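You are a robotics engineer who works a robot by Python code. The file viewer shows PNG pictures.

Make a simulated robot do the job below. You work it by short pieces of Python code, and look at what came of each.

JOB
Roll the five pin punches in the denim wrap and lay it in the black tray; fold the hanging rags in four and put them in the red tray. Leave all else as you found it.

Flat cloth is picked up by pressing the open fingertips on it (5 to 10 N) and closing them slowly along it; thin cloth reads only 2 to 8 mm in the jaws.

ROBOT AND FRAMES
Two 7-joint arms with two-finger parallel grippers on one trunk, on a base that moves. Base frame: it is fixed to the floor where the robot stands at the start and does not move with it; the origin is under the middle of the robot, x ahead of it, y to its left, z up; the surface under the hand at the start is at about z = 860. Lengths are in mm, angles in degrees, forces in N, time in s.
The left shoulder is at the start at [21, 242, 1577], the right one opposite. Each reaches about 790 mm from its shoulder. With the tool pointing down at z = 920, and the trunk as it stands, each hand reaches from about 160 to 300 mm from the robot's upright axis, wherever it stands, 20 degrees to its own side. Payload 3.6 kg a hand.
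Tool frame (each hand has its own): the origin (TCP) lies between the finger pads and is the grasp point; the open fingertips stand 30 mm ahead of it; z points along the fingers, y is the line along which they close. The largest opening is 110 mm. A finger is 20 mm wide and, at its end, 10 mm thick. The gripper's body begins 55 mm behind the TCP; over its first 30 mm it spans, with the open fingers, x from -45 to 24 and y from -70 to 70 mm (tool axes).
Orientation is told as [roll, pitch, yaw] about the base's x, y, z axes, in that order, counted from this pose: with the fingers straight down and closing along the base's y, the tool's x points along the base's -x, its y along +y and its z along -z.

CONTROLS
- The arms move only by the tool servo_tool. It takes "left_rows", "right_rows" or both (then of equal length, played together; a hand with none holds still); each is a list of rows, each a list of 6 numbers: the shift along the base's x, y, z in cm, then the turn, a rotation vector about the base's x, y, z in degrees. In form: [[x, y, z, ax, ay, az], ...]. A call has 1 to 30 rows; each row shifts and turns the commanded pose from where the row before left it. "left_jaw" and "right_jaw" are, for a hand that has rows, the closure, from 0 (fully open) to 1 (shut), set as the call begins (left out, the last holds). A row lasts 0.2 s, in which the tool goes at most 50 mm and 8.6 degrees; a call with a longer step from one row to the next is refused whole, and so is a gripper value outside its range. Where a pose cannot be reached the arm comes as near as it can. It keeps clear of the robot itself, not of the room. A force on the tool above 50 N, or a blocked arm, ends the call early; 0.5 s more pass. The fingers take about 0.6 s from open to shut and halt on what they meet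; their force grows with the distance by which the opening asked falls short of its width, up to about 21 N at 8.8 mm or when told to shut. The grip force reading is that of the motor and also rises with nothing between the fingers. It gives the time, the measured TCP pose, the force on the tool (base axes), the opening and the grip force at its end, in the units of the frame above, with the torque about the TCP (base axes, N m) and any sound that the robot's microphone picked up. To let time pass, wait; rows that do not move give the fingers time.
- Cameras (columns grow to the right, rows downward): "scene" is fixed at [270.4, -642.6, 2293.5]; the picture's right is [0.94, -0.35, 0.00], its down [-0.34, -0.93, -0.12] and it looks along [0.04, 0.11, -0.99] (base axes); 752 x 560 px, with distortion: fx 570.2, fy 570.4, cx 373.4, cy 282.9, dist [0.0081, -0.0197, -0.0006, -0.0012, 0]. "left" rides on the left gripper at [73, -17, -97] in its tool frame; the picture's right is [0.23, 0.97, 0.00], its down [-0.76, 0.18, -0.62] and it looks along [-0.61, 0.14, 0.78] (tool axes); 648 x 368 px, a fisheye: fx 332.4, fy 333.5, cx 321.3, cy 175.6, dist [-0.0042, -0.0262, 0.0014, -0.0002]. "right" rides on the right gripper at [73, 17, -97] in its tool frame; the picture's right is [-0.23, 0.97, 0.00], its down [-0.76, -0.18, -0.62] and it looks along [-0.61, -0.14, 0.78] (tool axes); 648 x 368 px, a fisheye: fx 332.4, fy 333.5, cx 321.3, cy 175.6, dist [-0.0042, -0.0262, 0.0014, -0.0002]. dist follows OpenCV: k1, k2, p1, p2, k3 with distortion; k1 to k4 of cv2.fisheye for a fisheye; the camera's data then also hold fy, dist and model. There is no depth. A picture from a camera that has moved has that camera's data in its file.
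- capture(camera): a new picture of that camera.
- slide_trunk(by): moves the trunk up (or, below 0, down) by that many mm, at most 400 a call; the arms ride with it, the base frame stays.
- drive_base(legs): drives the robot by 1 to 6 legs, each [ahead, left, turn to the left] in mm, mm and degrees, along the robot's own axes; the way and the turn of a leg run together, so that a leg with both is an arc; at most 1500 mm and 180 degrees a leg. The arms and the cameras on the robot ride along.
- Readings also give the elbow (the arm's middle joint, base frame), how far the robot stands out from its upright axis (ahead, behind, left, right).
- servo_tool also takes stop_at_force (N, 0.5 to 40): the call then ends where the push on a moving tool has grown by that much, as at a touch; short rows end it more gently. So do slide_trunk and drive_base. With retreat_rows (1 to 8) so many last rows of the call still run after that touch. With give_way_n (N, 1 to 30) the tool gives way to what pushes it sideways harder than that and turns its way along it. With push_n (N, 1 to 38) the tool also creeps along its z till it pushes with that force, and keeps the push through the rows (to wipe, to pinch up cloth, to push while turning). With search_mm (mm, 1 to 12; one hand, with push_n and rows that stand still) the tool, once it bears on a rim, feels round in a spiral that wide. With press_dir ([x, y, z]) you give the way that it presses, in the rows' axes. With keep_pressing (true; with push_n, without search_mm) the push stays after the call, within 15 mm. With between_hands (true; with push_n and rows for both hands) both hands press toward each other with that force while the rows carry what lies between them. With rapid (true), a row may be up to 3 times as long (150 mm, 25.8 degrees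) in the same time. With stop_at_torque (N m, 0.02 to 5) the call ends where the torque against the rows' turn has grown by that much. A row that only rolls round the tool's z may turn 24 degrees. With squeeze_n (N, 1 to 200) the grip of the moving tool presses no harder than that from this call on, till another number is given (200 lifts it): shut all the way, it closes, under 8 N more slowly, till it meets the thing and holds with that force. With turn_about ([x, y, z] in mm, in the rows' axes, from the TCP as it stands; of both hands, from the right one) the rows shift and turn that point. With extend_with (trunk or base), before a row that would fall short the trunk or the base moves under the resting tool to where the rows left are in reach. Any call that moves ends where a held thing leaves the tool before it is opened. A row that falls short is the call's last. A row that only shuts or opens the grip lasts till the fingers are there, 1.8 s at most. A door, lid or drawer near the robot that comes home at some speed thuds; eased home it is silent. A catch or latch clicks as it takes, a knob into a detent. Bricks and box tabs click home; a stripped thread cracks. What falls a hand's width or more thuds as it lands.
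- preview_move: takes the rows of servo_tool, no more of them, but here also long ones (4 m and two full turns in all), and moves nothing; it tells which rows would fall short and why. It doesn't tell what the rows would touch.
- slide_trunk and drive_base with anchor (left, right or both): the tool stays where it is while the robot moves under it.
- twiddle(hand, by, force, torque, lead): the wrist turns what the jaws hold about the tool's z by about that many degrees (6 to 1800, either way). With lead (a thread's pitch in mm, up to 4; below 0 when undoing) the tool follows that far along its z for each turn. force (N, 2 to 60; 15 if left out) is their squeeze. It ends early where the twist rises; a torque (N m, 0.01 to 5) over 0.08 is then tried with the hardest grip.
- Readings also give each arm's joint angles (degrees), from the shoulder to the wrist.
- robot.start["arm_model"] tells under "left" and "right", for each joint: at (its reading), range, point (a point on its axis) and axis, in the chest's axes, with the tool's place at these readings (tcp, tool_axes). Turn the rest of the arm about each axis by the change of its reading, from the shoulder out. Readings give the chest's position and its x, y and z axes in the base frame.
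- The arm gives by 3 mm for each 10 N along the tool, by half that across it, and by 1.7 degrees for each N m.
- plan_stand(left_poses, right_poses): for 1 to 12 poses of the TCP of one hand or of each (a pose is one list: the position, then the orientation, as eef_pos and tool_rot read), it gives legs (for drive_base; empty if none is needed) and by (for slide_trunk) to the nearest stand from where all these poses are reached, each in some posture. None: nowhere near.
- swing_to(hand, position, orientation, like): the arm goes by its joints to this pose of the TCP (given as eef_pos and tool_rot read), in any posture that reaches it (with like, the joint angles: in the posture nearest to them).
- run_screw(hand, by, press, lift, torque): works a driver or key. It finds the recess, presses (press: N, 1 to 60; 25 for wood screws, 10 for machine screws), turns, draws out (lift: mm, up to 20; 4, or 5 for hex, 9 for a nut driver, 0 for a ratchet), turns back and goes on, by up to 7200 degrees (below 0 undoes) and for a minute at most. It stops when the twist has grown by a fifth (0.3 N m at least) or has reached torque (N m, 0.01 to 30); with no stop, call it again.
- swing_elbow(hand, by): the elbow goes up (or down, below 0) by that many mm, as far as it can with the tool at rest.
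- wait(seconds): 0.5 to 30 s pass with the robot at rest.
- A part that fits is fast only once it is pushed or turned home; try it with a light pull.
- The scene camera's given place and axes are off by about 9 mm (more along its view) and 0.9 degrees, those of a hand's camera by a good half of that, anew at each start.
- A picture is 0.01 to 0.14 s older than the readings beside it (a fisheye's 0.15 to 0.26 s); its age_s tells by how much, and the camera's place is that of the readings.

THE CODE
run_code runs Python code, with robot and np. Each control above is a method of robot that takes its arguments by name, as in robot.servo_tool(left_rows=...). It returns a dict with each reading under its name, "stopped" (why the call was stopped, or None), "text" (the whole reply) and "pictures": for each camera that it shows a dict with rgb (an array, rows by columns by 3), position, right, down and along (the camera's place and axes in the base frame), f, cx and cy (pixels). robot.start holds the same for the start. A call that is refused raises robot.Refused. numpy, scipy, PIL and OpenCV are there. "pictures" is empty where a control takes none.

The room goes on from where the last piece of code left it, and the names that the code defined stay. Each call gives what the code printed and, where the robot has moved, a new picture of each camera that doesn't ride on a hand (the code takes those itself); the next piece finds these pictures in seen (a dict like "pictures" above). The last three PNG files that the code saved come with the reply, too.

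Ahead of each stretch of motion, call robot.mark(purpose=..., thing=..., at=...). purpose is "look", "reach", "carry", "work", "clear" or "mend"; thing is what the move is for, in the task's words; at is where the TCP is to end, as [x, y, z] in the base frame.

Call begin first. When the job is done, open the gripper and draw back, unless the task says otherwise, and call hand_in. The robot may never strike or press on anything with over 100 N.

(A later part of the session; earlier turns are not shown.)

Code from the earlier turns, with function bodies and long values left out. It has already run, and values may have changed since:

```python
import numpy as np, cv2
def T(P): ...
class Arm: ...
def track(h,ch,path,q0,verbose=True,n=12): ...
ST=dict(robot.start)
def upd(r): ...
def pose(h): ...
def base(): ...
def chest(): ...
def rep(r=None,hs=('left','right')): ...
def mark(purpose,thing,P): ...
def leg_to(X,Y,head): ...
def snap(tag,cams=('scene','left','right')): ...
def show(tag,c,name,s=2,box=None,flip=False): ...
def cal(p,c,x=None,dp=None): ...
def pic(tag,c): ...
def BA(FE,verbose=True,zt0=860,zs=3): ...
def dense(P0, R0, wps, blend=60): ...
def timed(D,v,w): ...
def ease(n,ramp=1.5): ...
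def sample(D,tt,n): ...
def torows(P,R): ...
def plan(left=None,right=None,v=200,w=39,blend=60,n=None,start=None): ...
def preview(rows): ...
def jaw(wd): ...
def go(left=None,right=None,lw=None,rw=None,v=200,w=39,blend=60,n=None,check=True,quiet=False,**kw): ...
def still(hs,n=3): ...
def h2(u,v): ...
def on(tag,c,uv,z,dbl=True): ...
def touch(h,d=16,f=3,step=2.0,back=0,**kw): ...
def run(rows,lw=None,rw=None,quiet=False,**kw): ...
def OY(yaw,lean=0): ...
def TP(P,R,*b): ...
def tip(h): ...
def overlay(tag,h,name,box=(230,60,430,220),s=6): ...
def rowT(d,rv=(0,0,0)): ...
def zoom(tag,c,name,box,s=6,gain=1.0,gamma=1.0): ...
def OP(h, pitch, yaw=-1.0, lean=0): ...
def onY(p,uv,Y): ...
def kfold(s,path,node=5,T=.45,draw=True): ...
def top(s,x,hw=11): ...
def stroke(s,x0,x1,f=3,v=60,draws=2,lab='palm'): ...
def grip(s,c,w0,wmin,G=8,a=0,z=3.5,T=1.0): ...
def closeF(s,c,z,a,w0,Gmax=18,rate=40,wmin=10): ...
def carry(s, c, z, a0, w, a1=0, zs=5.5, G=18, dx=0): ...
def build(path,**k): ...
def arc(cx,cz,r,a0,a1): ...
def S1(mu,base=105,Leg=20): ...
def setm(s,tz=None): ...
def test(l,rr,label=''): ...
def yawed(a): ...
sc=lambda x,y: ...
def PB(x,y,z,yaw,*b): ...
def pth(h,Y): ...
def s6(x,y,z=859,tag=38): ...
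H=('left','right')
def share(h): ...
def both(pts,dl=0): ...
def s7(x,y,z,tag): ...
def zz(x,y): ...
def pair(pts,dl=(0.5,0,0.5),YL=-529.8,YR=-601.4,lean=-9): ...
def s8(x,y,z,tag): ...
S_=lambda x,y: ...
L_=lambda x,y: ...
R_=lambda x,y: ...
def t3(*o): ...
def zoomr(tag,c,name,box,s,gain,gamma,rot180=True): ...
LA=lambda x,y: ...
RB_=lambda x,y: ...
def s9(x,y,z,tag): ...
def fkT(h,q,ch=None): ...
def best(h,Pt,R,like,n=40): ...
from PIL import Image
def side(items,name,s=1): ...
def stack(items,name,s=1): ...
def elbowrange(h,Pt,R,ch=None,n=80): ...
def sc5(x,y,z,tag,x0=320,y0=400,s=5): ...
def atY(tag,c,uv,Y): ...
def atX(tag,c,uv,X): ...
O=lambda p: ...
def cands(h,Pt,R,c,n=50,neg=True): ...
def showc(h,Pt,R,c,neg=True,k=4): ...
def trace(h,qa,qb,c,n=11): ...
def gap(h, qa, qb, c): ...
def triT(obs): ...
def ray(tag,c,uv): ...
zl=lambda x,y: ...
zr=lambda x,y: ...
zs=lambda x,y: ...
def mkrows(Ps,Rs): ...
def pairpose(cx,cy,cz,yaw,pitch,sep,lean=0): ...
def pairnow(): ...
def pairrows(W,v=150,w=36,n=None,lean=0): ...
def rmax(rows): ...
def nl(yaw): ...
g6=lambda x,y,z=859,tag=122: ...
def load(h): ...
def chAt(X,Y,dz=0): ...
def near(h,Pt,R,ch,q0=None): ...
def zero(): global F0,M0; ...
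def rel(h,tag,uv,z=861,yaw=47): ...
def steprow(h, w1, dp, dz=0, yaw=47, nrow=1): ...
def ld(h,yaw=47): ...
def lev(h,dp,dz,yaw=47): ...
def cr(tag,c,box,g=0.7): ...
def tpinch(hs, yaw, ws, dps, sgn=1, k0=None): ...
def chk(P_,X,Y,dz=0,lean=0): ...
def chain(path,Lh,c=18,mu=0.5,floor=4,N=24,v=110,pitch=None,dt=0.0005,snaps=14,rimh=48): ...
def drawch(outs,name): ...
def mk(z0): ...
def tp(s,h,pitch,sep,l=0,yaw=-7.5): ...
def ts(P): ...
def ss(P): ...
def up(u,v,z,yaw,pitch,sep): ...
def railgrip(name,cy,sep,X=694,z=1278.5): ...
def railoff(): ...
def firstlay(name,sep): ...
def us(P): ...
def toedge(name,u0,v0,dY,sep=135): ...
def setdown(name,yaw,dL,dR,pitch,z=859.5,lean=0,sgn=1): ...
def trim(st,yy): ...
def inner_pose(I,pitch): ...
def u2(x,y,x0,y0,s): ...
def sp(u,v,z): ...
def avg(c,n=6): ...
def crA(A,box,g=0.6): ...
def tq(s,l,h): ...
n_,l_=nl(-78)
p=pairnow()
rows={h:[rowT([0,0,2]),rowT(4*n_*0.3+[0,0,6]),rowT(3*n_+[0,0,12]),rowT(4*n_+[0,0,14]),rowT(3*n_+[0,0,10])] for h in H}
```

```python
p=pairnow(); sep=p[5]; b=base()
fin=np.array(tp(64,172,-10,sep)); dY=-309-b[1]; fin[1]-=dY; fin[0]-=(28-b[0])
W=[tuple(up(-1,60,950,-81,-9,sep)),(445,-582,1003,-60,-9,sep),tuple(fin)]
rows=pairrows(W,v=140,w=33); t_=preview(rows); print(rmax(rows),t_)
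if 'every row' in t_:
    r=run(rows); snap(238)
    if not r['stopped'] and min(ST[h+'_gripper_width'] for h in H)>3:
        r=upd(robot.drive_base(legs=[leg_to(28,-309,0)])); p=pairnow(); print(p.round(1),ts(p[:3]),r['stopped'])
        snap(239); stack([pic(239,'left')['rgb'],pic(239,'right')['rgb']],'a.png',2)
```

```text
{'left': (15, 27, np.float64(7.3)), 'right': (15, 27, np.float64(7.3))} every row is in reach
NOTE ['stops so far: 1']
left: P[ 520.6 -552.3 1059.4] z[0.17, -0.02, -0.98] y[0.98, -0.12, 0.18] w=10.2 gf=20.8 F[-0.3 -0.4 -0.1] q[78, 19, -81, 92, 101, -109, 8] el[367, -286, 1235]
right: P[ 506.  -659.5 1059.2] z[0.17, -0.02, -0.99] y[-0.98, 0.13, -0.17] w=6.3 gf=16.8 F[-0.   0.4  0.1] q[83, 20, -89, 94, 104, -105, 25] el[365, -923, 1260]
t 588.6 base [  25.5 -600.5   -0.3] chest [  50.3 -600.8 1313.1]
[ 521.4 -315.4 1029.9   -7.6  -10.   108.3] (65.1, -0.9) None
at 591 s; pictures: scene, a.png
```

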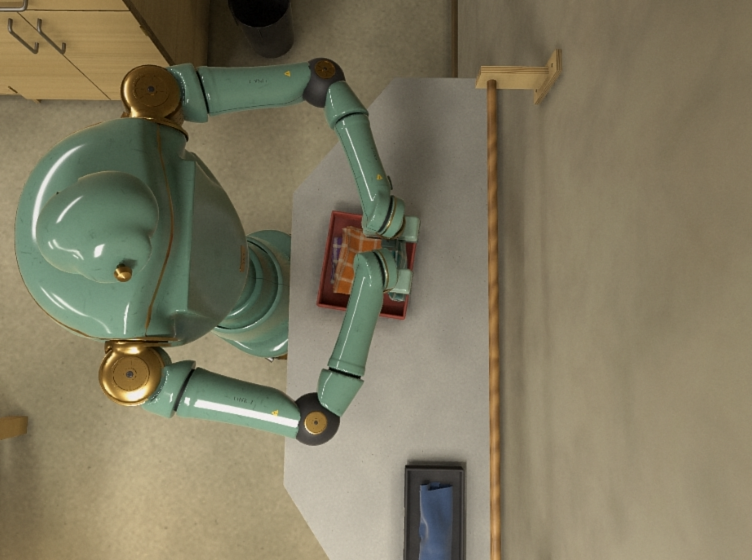

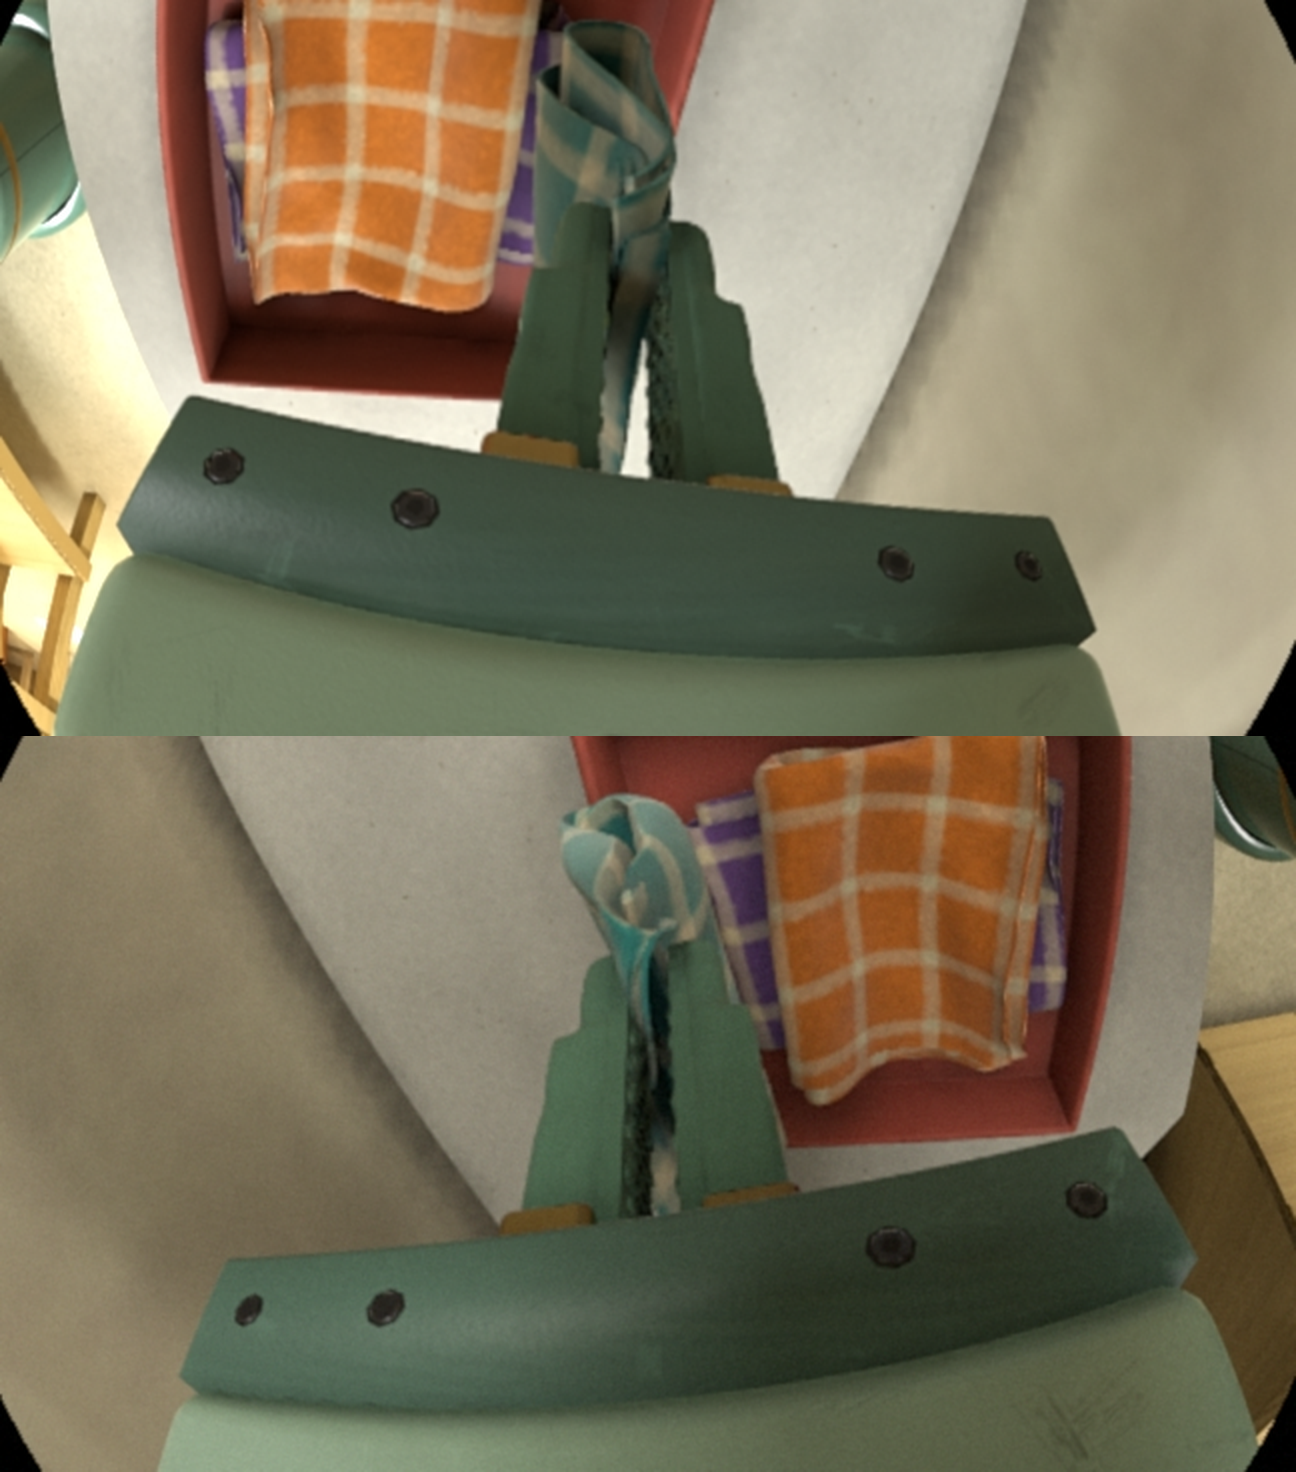

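```python
print([ts(q) for q in on(239,'left',[(568,25),(643,30)],938)],[ts(q) for q in on(239,'right',[(563,818-736),(650,798-736)],938)])
sep=108.3
W=[tp(58,140,-11,sep,1),tp(54,116,-13,sep,2),tp(36,104,-15,sep,2),tp(10,82,-18,sep,2),tp(-8,58,-20,sep,2),tp(-16,42,-22,sep,2)]
rows=pairrows(W,v=85,w=30); t_=preview(rows); print(rmax(rows),t_)
if 'every row' in t_:
    r=run(rows); snap(240); stack([pic(240,'left')['rgb'],pic(240,'right')['rgb']],'a.png',2); zoom(240,'scene','b.png',(320,205,425,325),s=9,gamma=0.6)
```

```text
[(54.7, 75.2), (79.6, 77.7)] [(110.3, -80.2), (79.0, -81.3)]
{'left': (11, 18, np.float64(1.6)), 'right': (11, 18, np.float64(1.6))} every row is in reach
NOTE ['stops so far: 1']
left: P[ 437.7 -249.1  928.3] z[0.37, -0.05, -0.93] y[0.92, -0.12, 0.37] w=10.2 gf=20.4 F[ 0.2 -0.7 -0.5] q[59, 27, -91, 109, 63, -97, 18] el[314, 41, 1146]
right: P[ 423.3 -356.5  927.4] z[0.37, -0.04, -0.93] y[-0.92, 0.12, -0.37] w=6.3 gf=16.4 F[0.4 0.3 0. ] q[67, 18, -102, 106, 69, -101, 45] el[342, -629, 1172]
t 595.0 base [  32.  -317.7   -0.4] chest [  53.8 -314.8 1313.1]
at 595 s; pictures: scene, a.png, b.png
```

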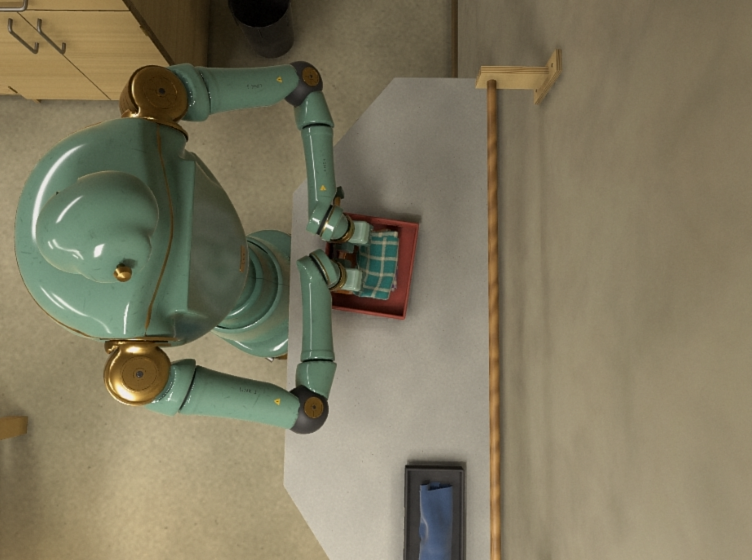

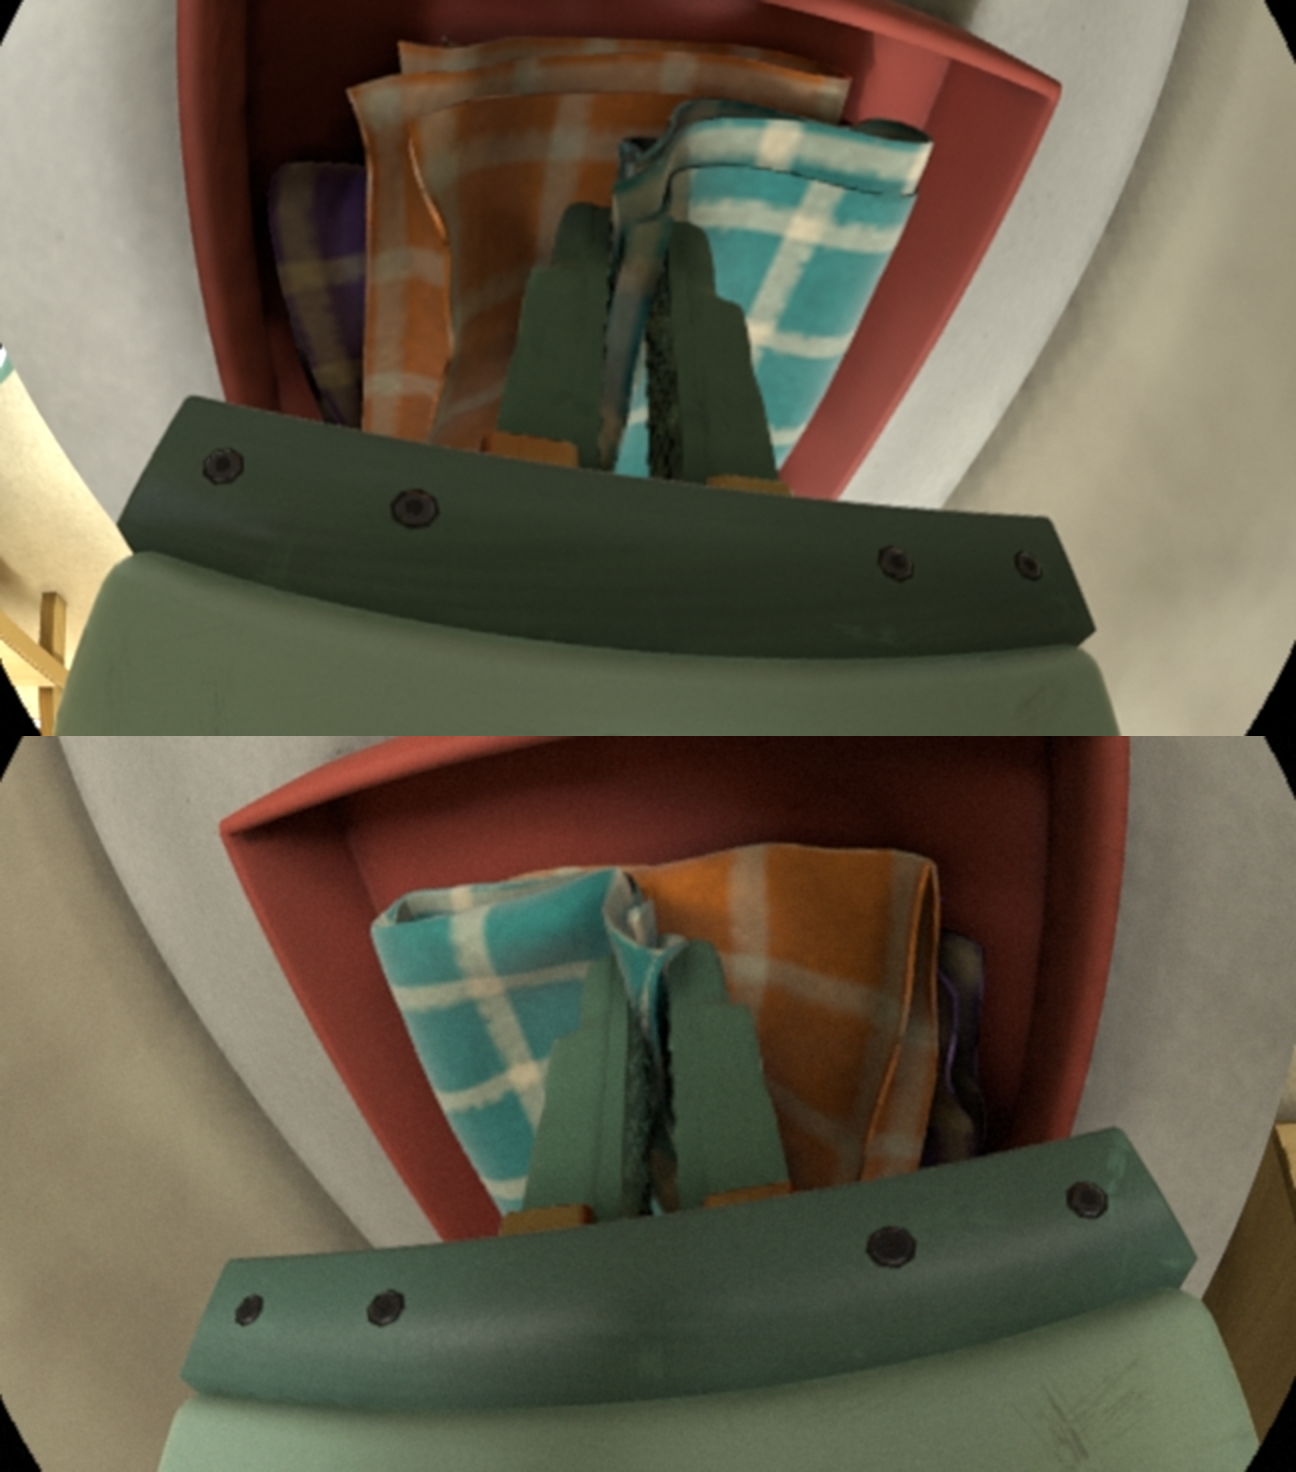

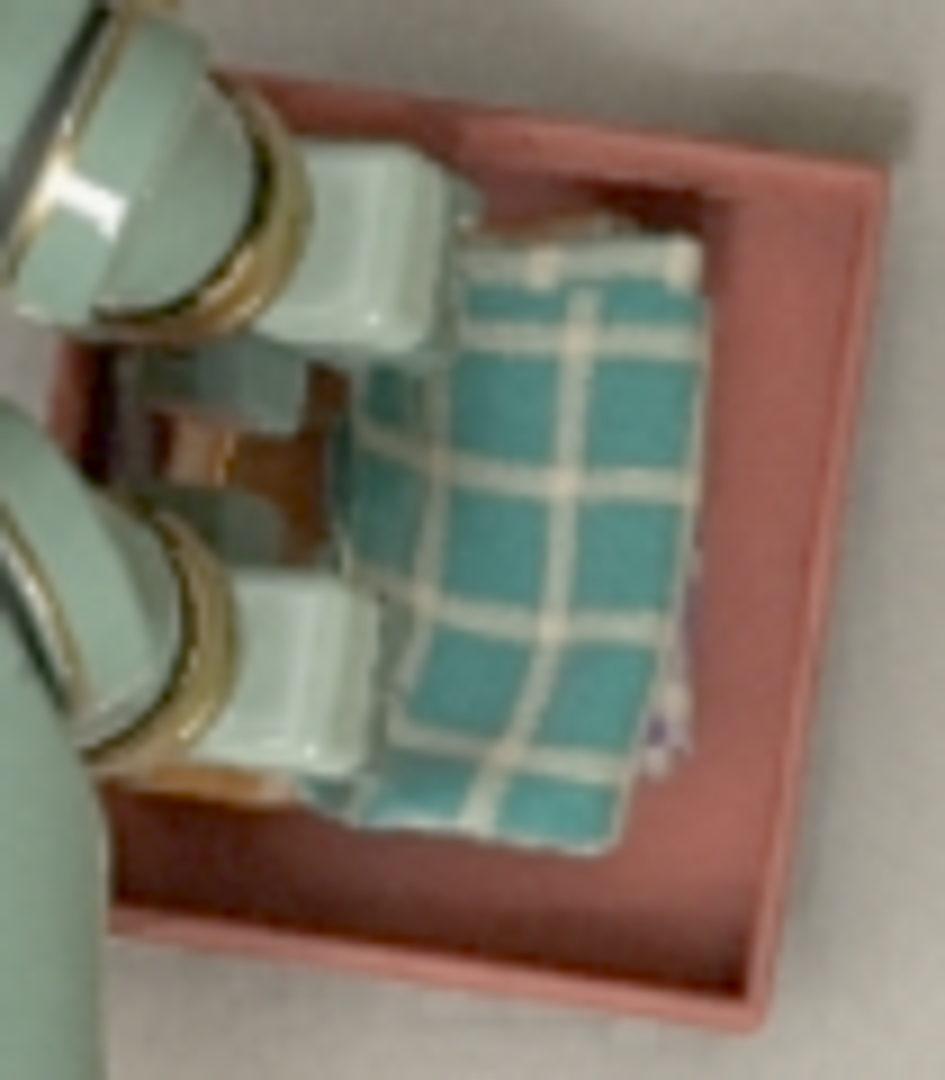

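```python
r=run(pairrows([tp(-20,33,-22,sep,2)],v=35,w=25),quiet=True); print([T(ST[h+'_force']) for h in H])
mark('clear','teal rag',np.array(tp(-64,115,0,0)[:3]))
W=[tp(-23,32,-21,sep,2),tp(-36,31,-17,sep,2),tp(-49,33,-13,sep,2),tp(-58,42,-11,sep,2),tp(-59,60,-12,sep,2),tp(-57,86,-13,sep,2)]
rows=pairrows(W,v=45,w=25); rows={h:[rowT([0,0,0])]+x for h,x in rows.items()}; t_=preview(rows); print(rmax(rows),t_)
if 'every row' in t_:
    r=run(rows,lw=20,rw=20); snap(241); stack([cr(241,'right',(160,20,480,240),0.6),cr(241,'left',(160,10,480,240),0.6)],'a.png',3.5); zoom(241,'scene','b.png',(320,205,425,325),s=9,gamma=0.6)
```

```text
NOTE ['stops so far: 1']
[array([-0.2, -0.3, -0.5]), array([0.1, 0.3, 0. ])]
{'left': (12, 9, np.float64(2.7)), 'right': (12, 9, np.float64(2.8))} every row is in reach
NOTE ['stops so far: 1']
left: P[ 401.4 -241.8  973.3] z[0.22, -0.03, -0.97] y[0.97, -0.13, 0.22] w=20.5 gf=0.1 F[ 0.2 -0.2 -0.2] q[65, 29, -90, 117, 82, -106, 25] el[327, 50, 1175]
right: P[ 387.1 -349.2  973.1] z[0.22, -0.03, -0.98] y[-0.97, 0.13, -0.22] w=20.5 gf=0.0 F[ 0.1  0.  -0.2] q[73, 19, -99, 114, 87, -106, 49] el[356, -630, 1201]
t 603.8 base [  32.  -317.7   -0.4] chest [  53.8 -314.7 1313.1]
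at 604 s; pictures: scene, a.png, b.png
```

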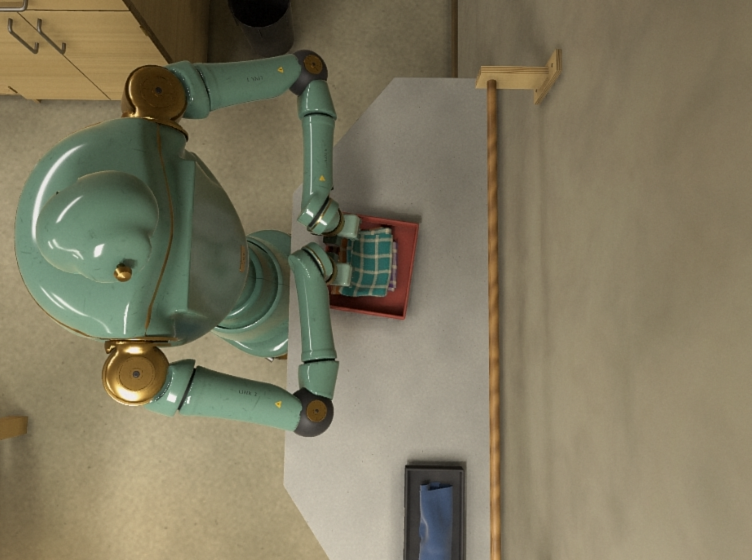

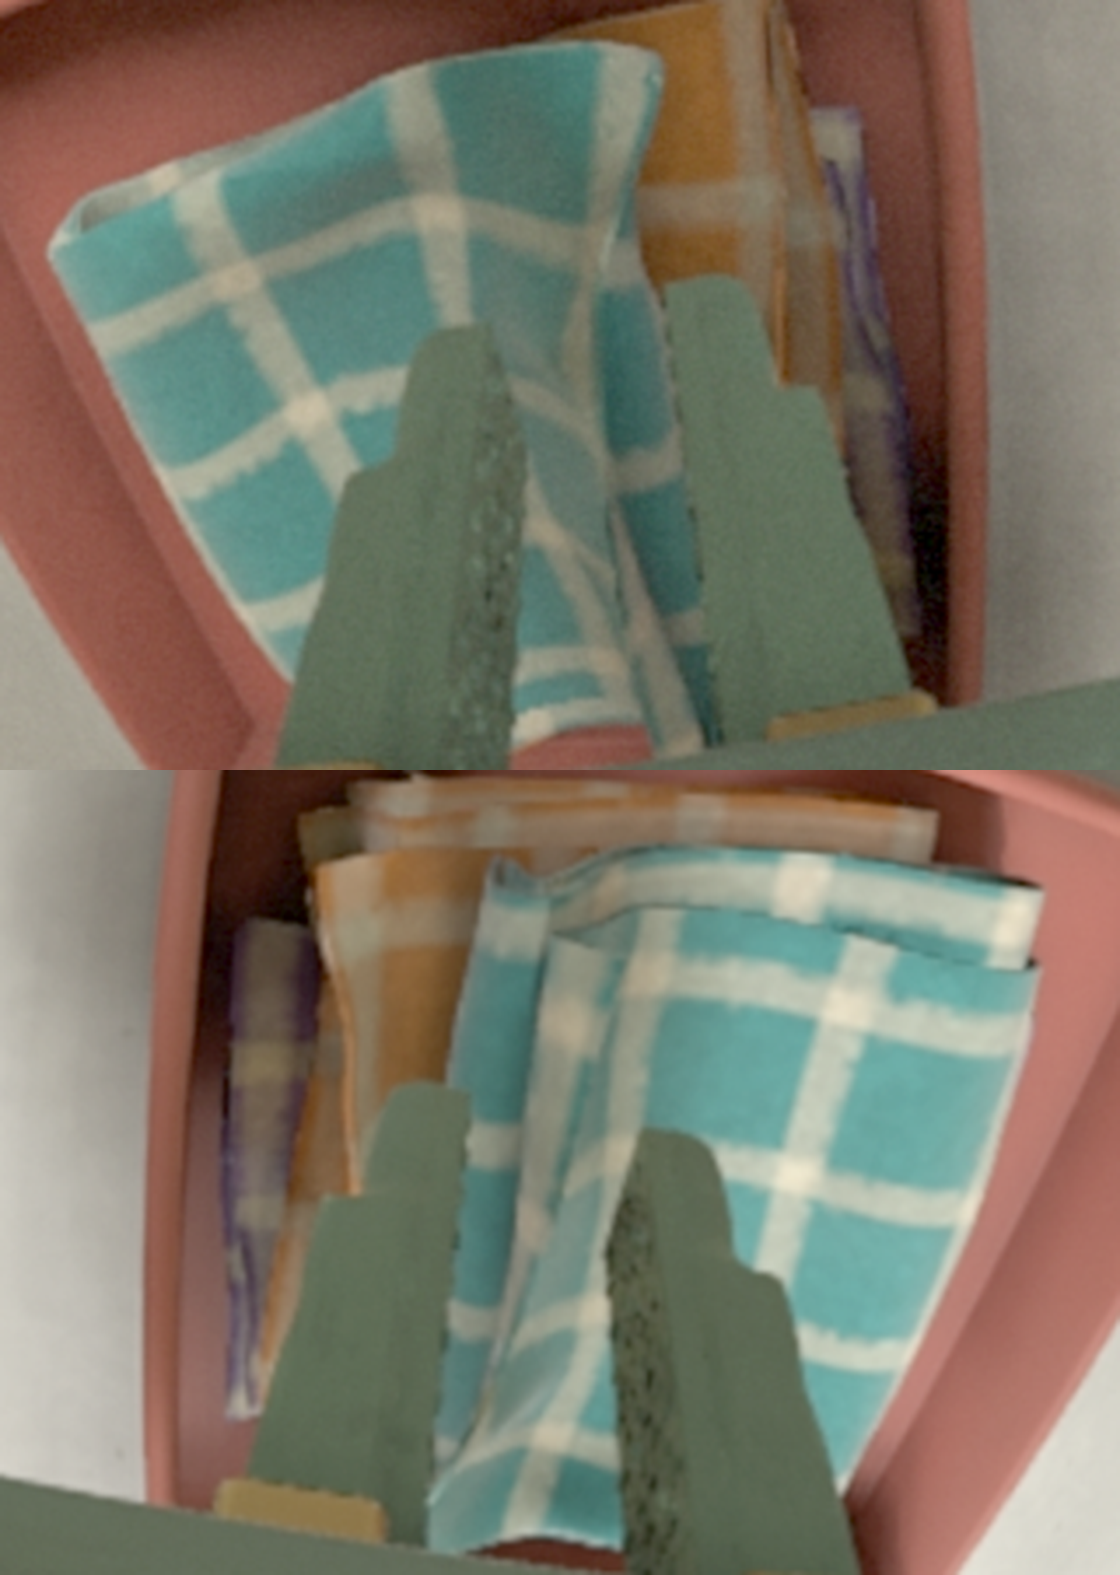

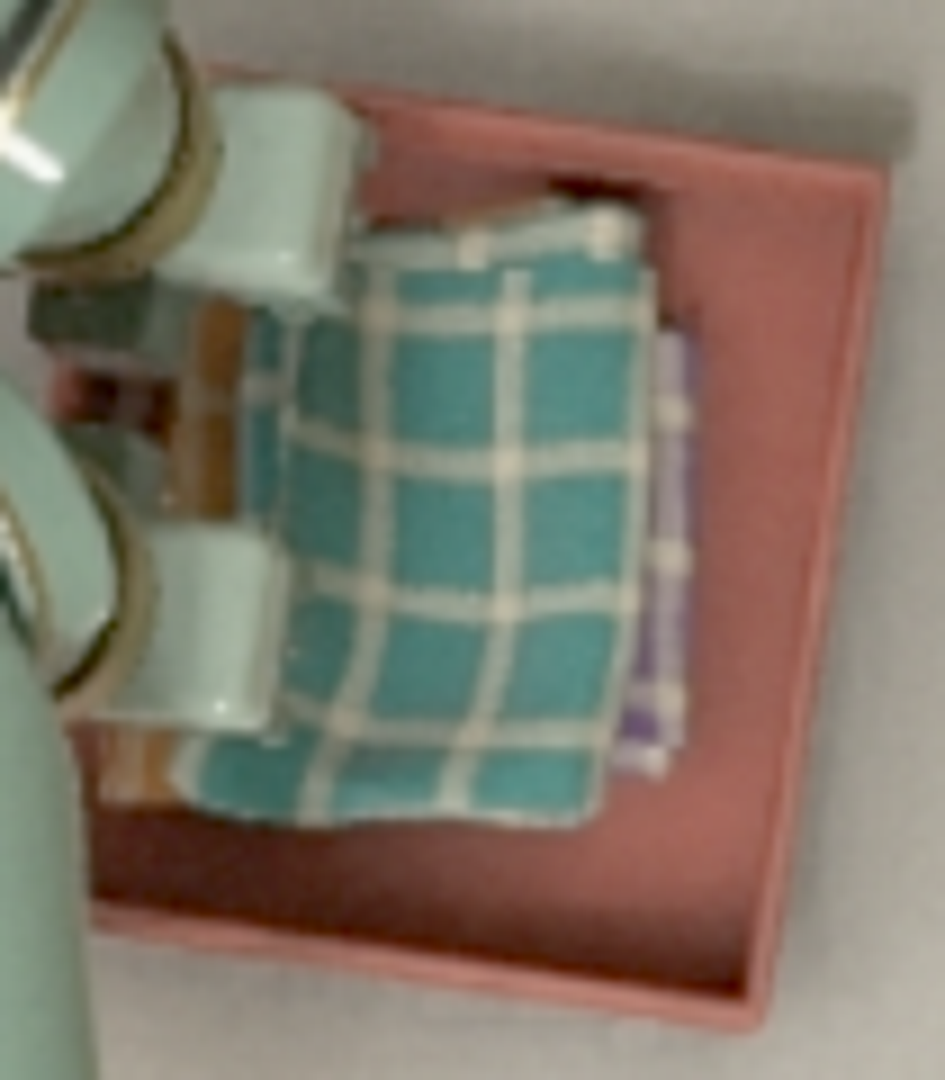

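```python
snap(242)
A2=avg('left',8); crA(A2,(220,0,400,240),0.6).resize((1080,1440),Image.BICUBIC).save('a.png')
A=avg('right',8); crA(A,(270,0,440,240),0.55).resize((1020,1440),Image.BICUBIC).save('b.png')
S=avg('scene',8); crA(S,(325,220,410,305),0.6).resize((1020,1020),Image.BICUBIC).save('c.png')
```

```text
at 604 s; pictures: a.png, b.png, c.png
```

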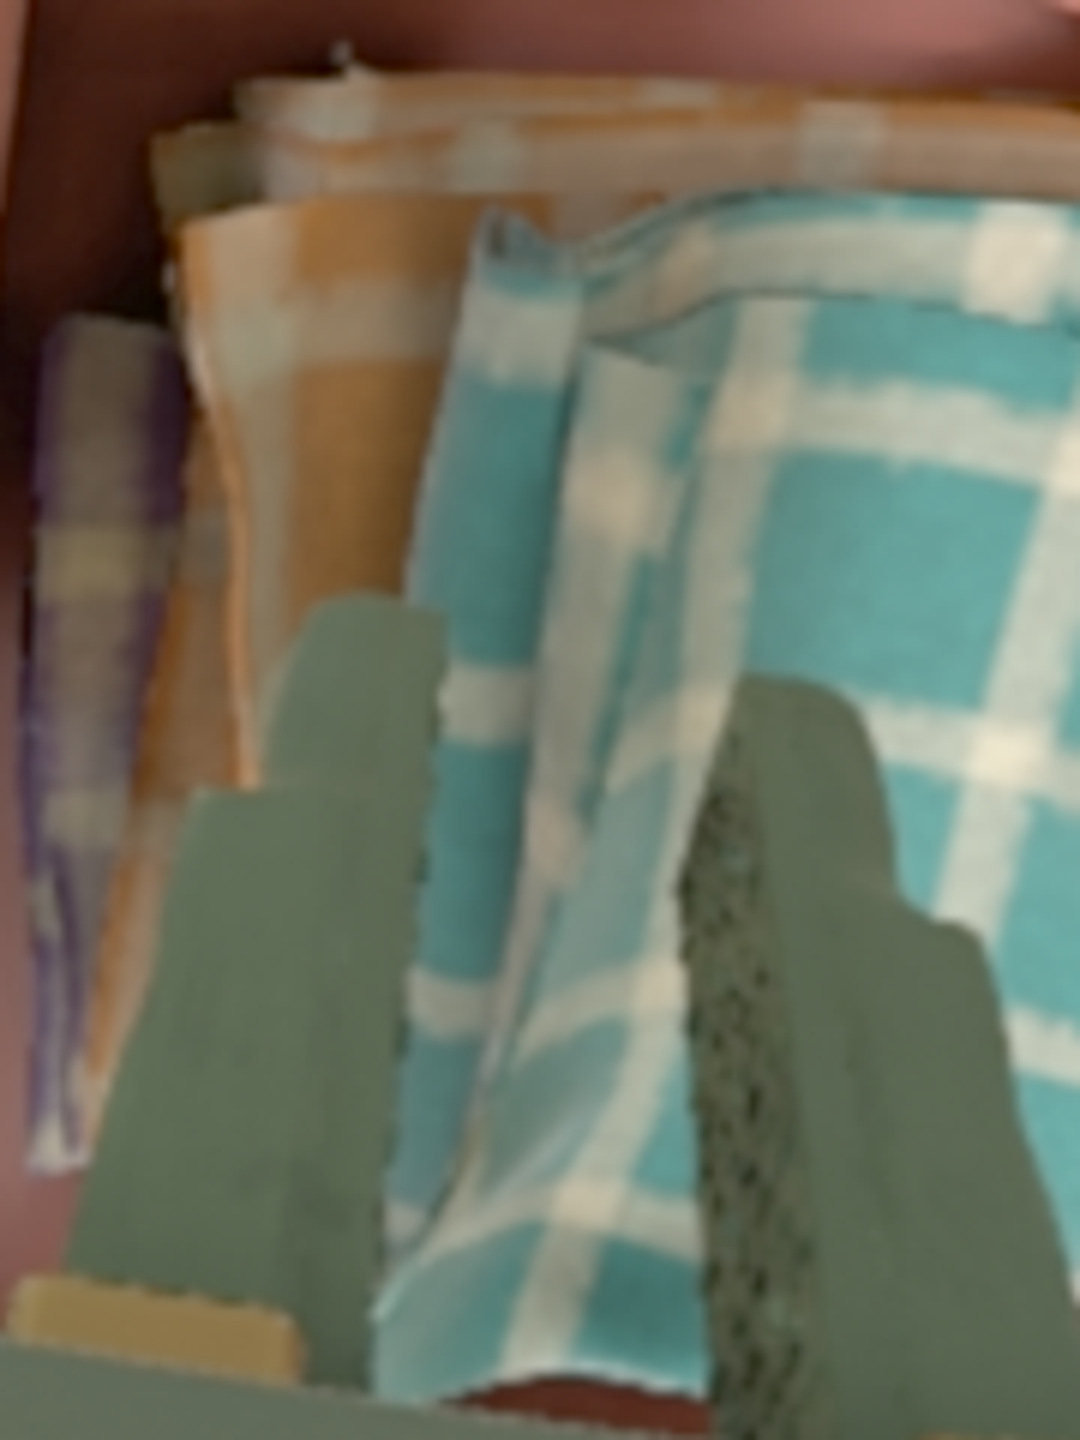

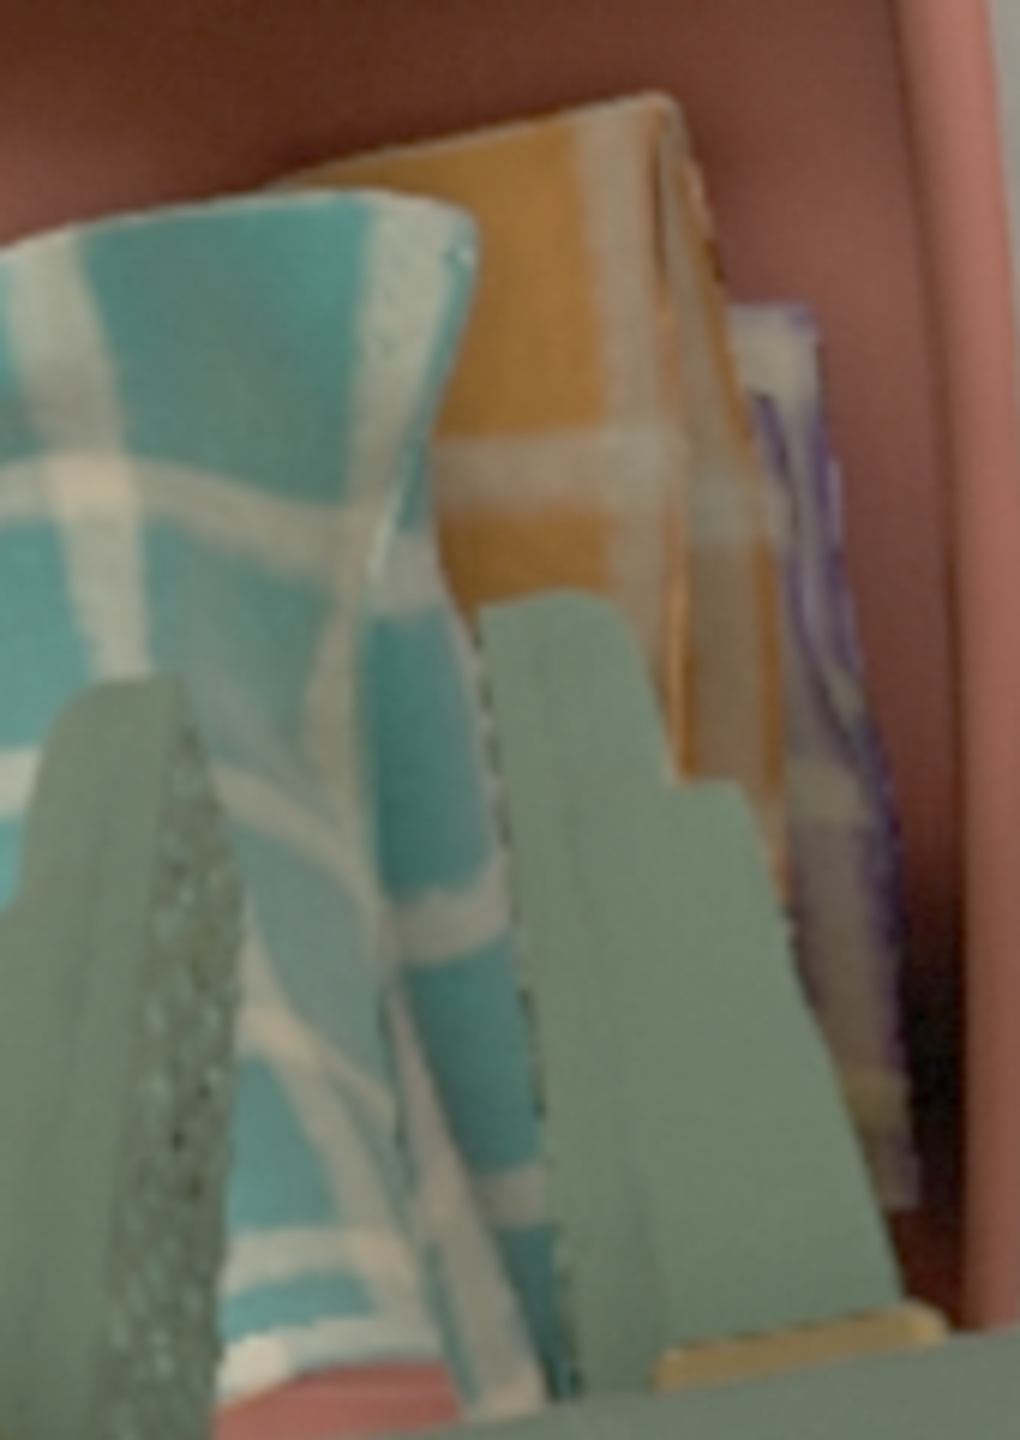

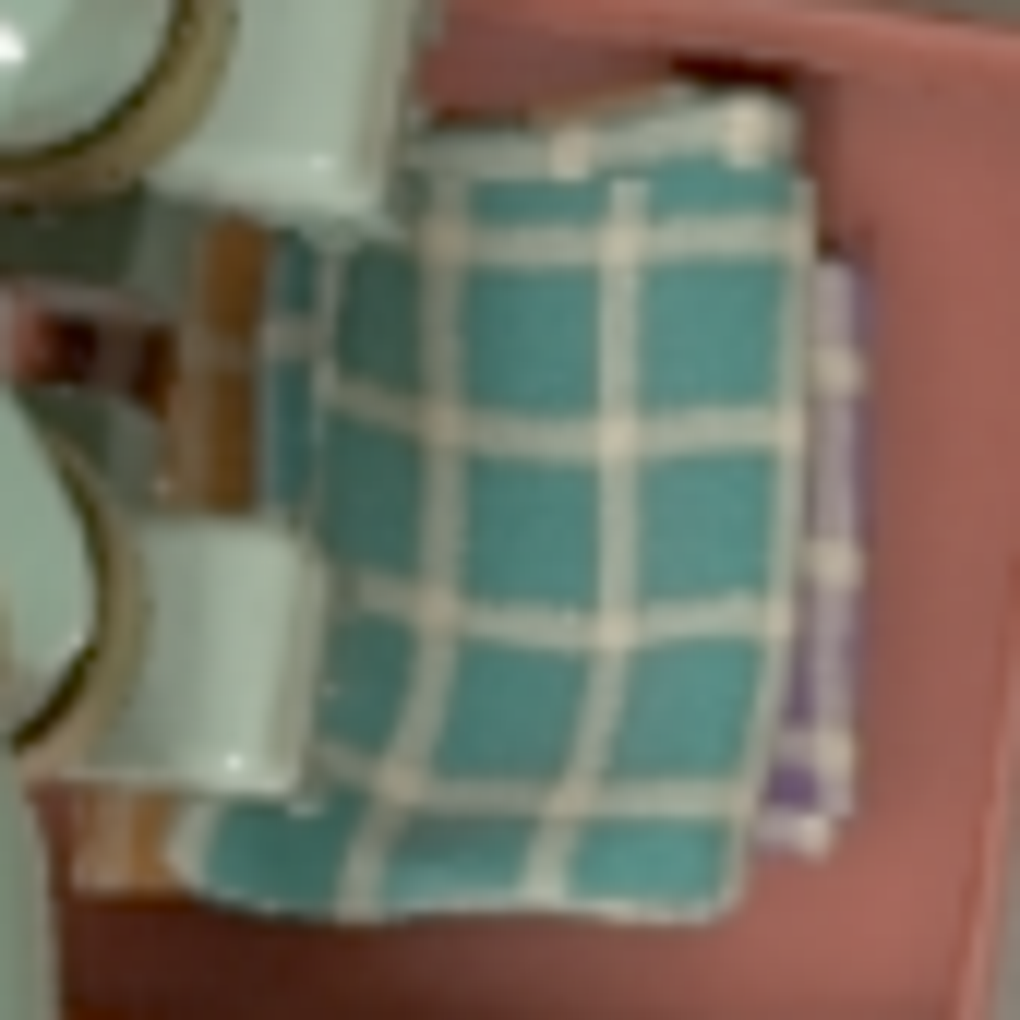

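```python
def tri2(L,R):
    P,e=triT([(242,'left',u2(*L,220,0,6)),(242,'right',u2(*R,270,0,6))]); return ts(P),round(P[2]-858,1),e
for nm,L,R in (('rim1',(610,500),(490,1410)),('rim2',(555,840),(435,1210)),('rim4',(410,1260),(350,530)),('third2',(485,705),(510,1200)),('third3',(450,1000),(440,925)),('body2',(700,720),(270,1030)),('body3',(660,985),(165,760)),('body4',(585,1205),(90,485))):
    print(nm,tri2(L,R))
print(ts(tip('left')),ts(tip('right')))
stack([pic(242,'left')['rgb'],pic(242,'right')['rgb']],'a.png',2)
```

```text
rim1 ((-44.2, 57.8), np.float64(54.3), [1.7, 1.7])
rim2 ((-43.2, 22.2), np.float64(55.9), [0.6, 0.6])
rim4 ((-45.3, -51.2), np.float64(41.4), [1.1, 1.1])
third2 ((-49.3, 30.8), np.float64(45.6), [1.3, 1.3])
third3 ((-47.0, -7.3), np.float64(44.3), [0.1, 0.1])
body2 ((-18.3, 19.8), np.float64(26.4), [1.4, 1.4])
body3 ((-14.3, -19.0), np.float64(25.6), [0.4, 0.4])
body4 ((-17.0, -54.5), np.float64(28.7), [0.4, 0.4])
(-56.7, 56.5) (-57.1, -51.8)
at 604 s; pictures: a.png
```

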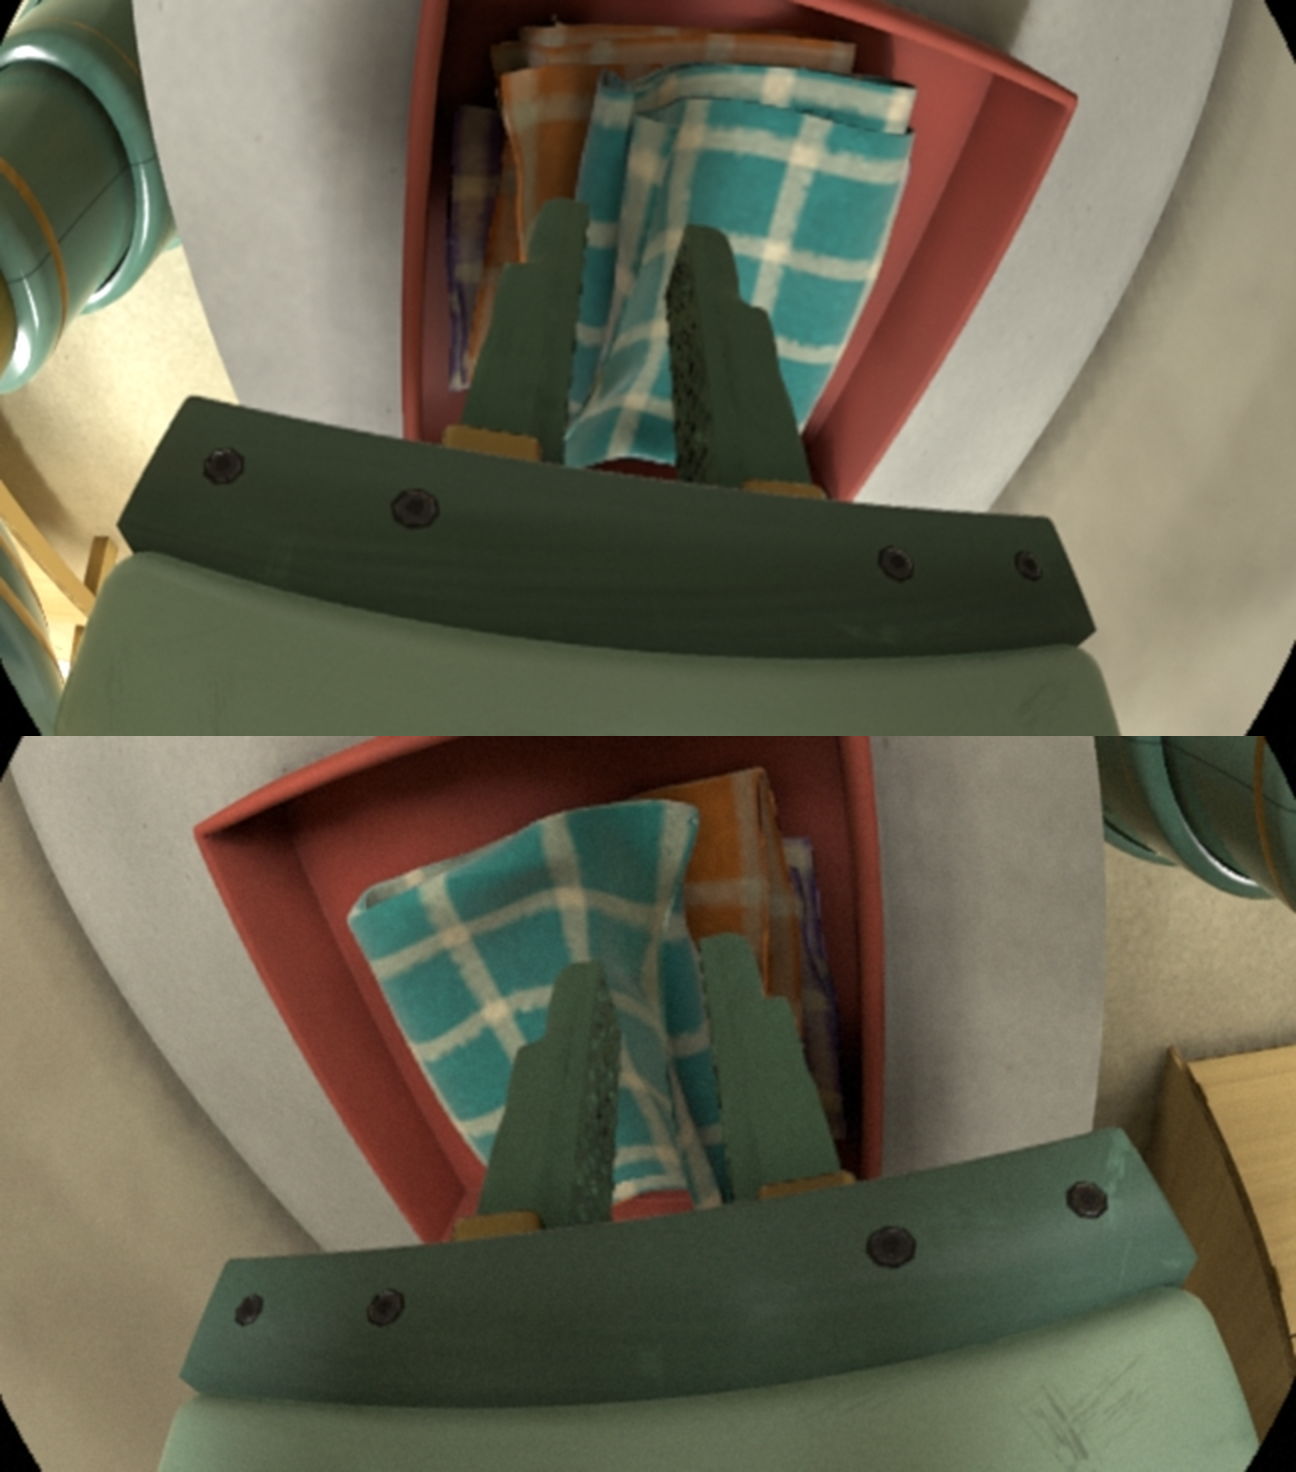

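```python
for nm,uv in (('corner',(492,208)),('apex end',(478,268)),('apex end2',(530,268)),('sil mid',(410,590)),('top corner',(705,375)),('top crease',(590,345))):
    print(nm,[(hh,ts(on(242,'left',[u2(*uv,220,0,6)],858+hh)[0])) for hh in (20,28,45,55)])
print(ts(T(pic(242,'left')['position'])),T(pic(242,'left')['position'])[2]-858,ts(T(pic(242,'right')['position'])))
for nm,L,R in (('orange edge stripe2',(205,545),(800,790)),):
    print(nm,tri2(L,R))
print([ts(q) for q in on(242,'left',[(912,90),(912,135),(830,380)],858+32)],[ts(q) for q in on(242,'right',[(350,915-736),(430,1060-736)],858+30)],[ts(q) for q in on(242,'right',[(697,820-736),(762,768-736)],858+30)])
crA(A2,(280,20,360,90),0.6).resize((1120,980),Image.BICUBIC).save('a.png')
```

```text
corner [(20, (-54.1, 74.1)), (28, (-56.0, 76.3)), (45, (-60.0, 80.9)), (55, (-62.3, 83.7))]
apex end [(20, (-54.2, 67.6)), (28, (-56.1, 70.0)), (45, (-60.1, 75.2)), (55, (-62.4, 78.3))]
apex end2 [(20, (-48.9, 68.3)), (28, (-51.0, 70.7)), (45, (-55.5, 75.9)), (55, (-58.1, 78.9))]
sil mid [(20, (-54.5, 30.2)), (28, (-56.3, 34.2)), (45, (-60.3, 42.8)), (55, (-62.7, 47.8))]
top corner [(20, (-27.7, 59.2)), (28, (-30.7, 62.0)), (45, (-37.0, 67.9)), (55, (-40.8, 71.4))]
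top crease [(20, (-40.8, 60.8)), (28, (-43.3, 63.5)), (45, (-48.5, 69.3)), (55, (-51.5, 72.7))]
(-99.2, 126.4) 211.4421772532046 (-97.7, -125.6)
orange edge stripe2 ((-77.1, 17.0), np.float64(-14.4), [3.8, 3.8])
[(45.8, 91.7), (53.2, 76.0), (67.7, -38.5)] [(68.6, -64.6), (63.4, 2.7)] [(-60.6, -73.5), (-80.8, -86.0)]
at 604 s; pictures: a.png
```

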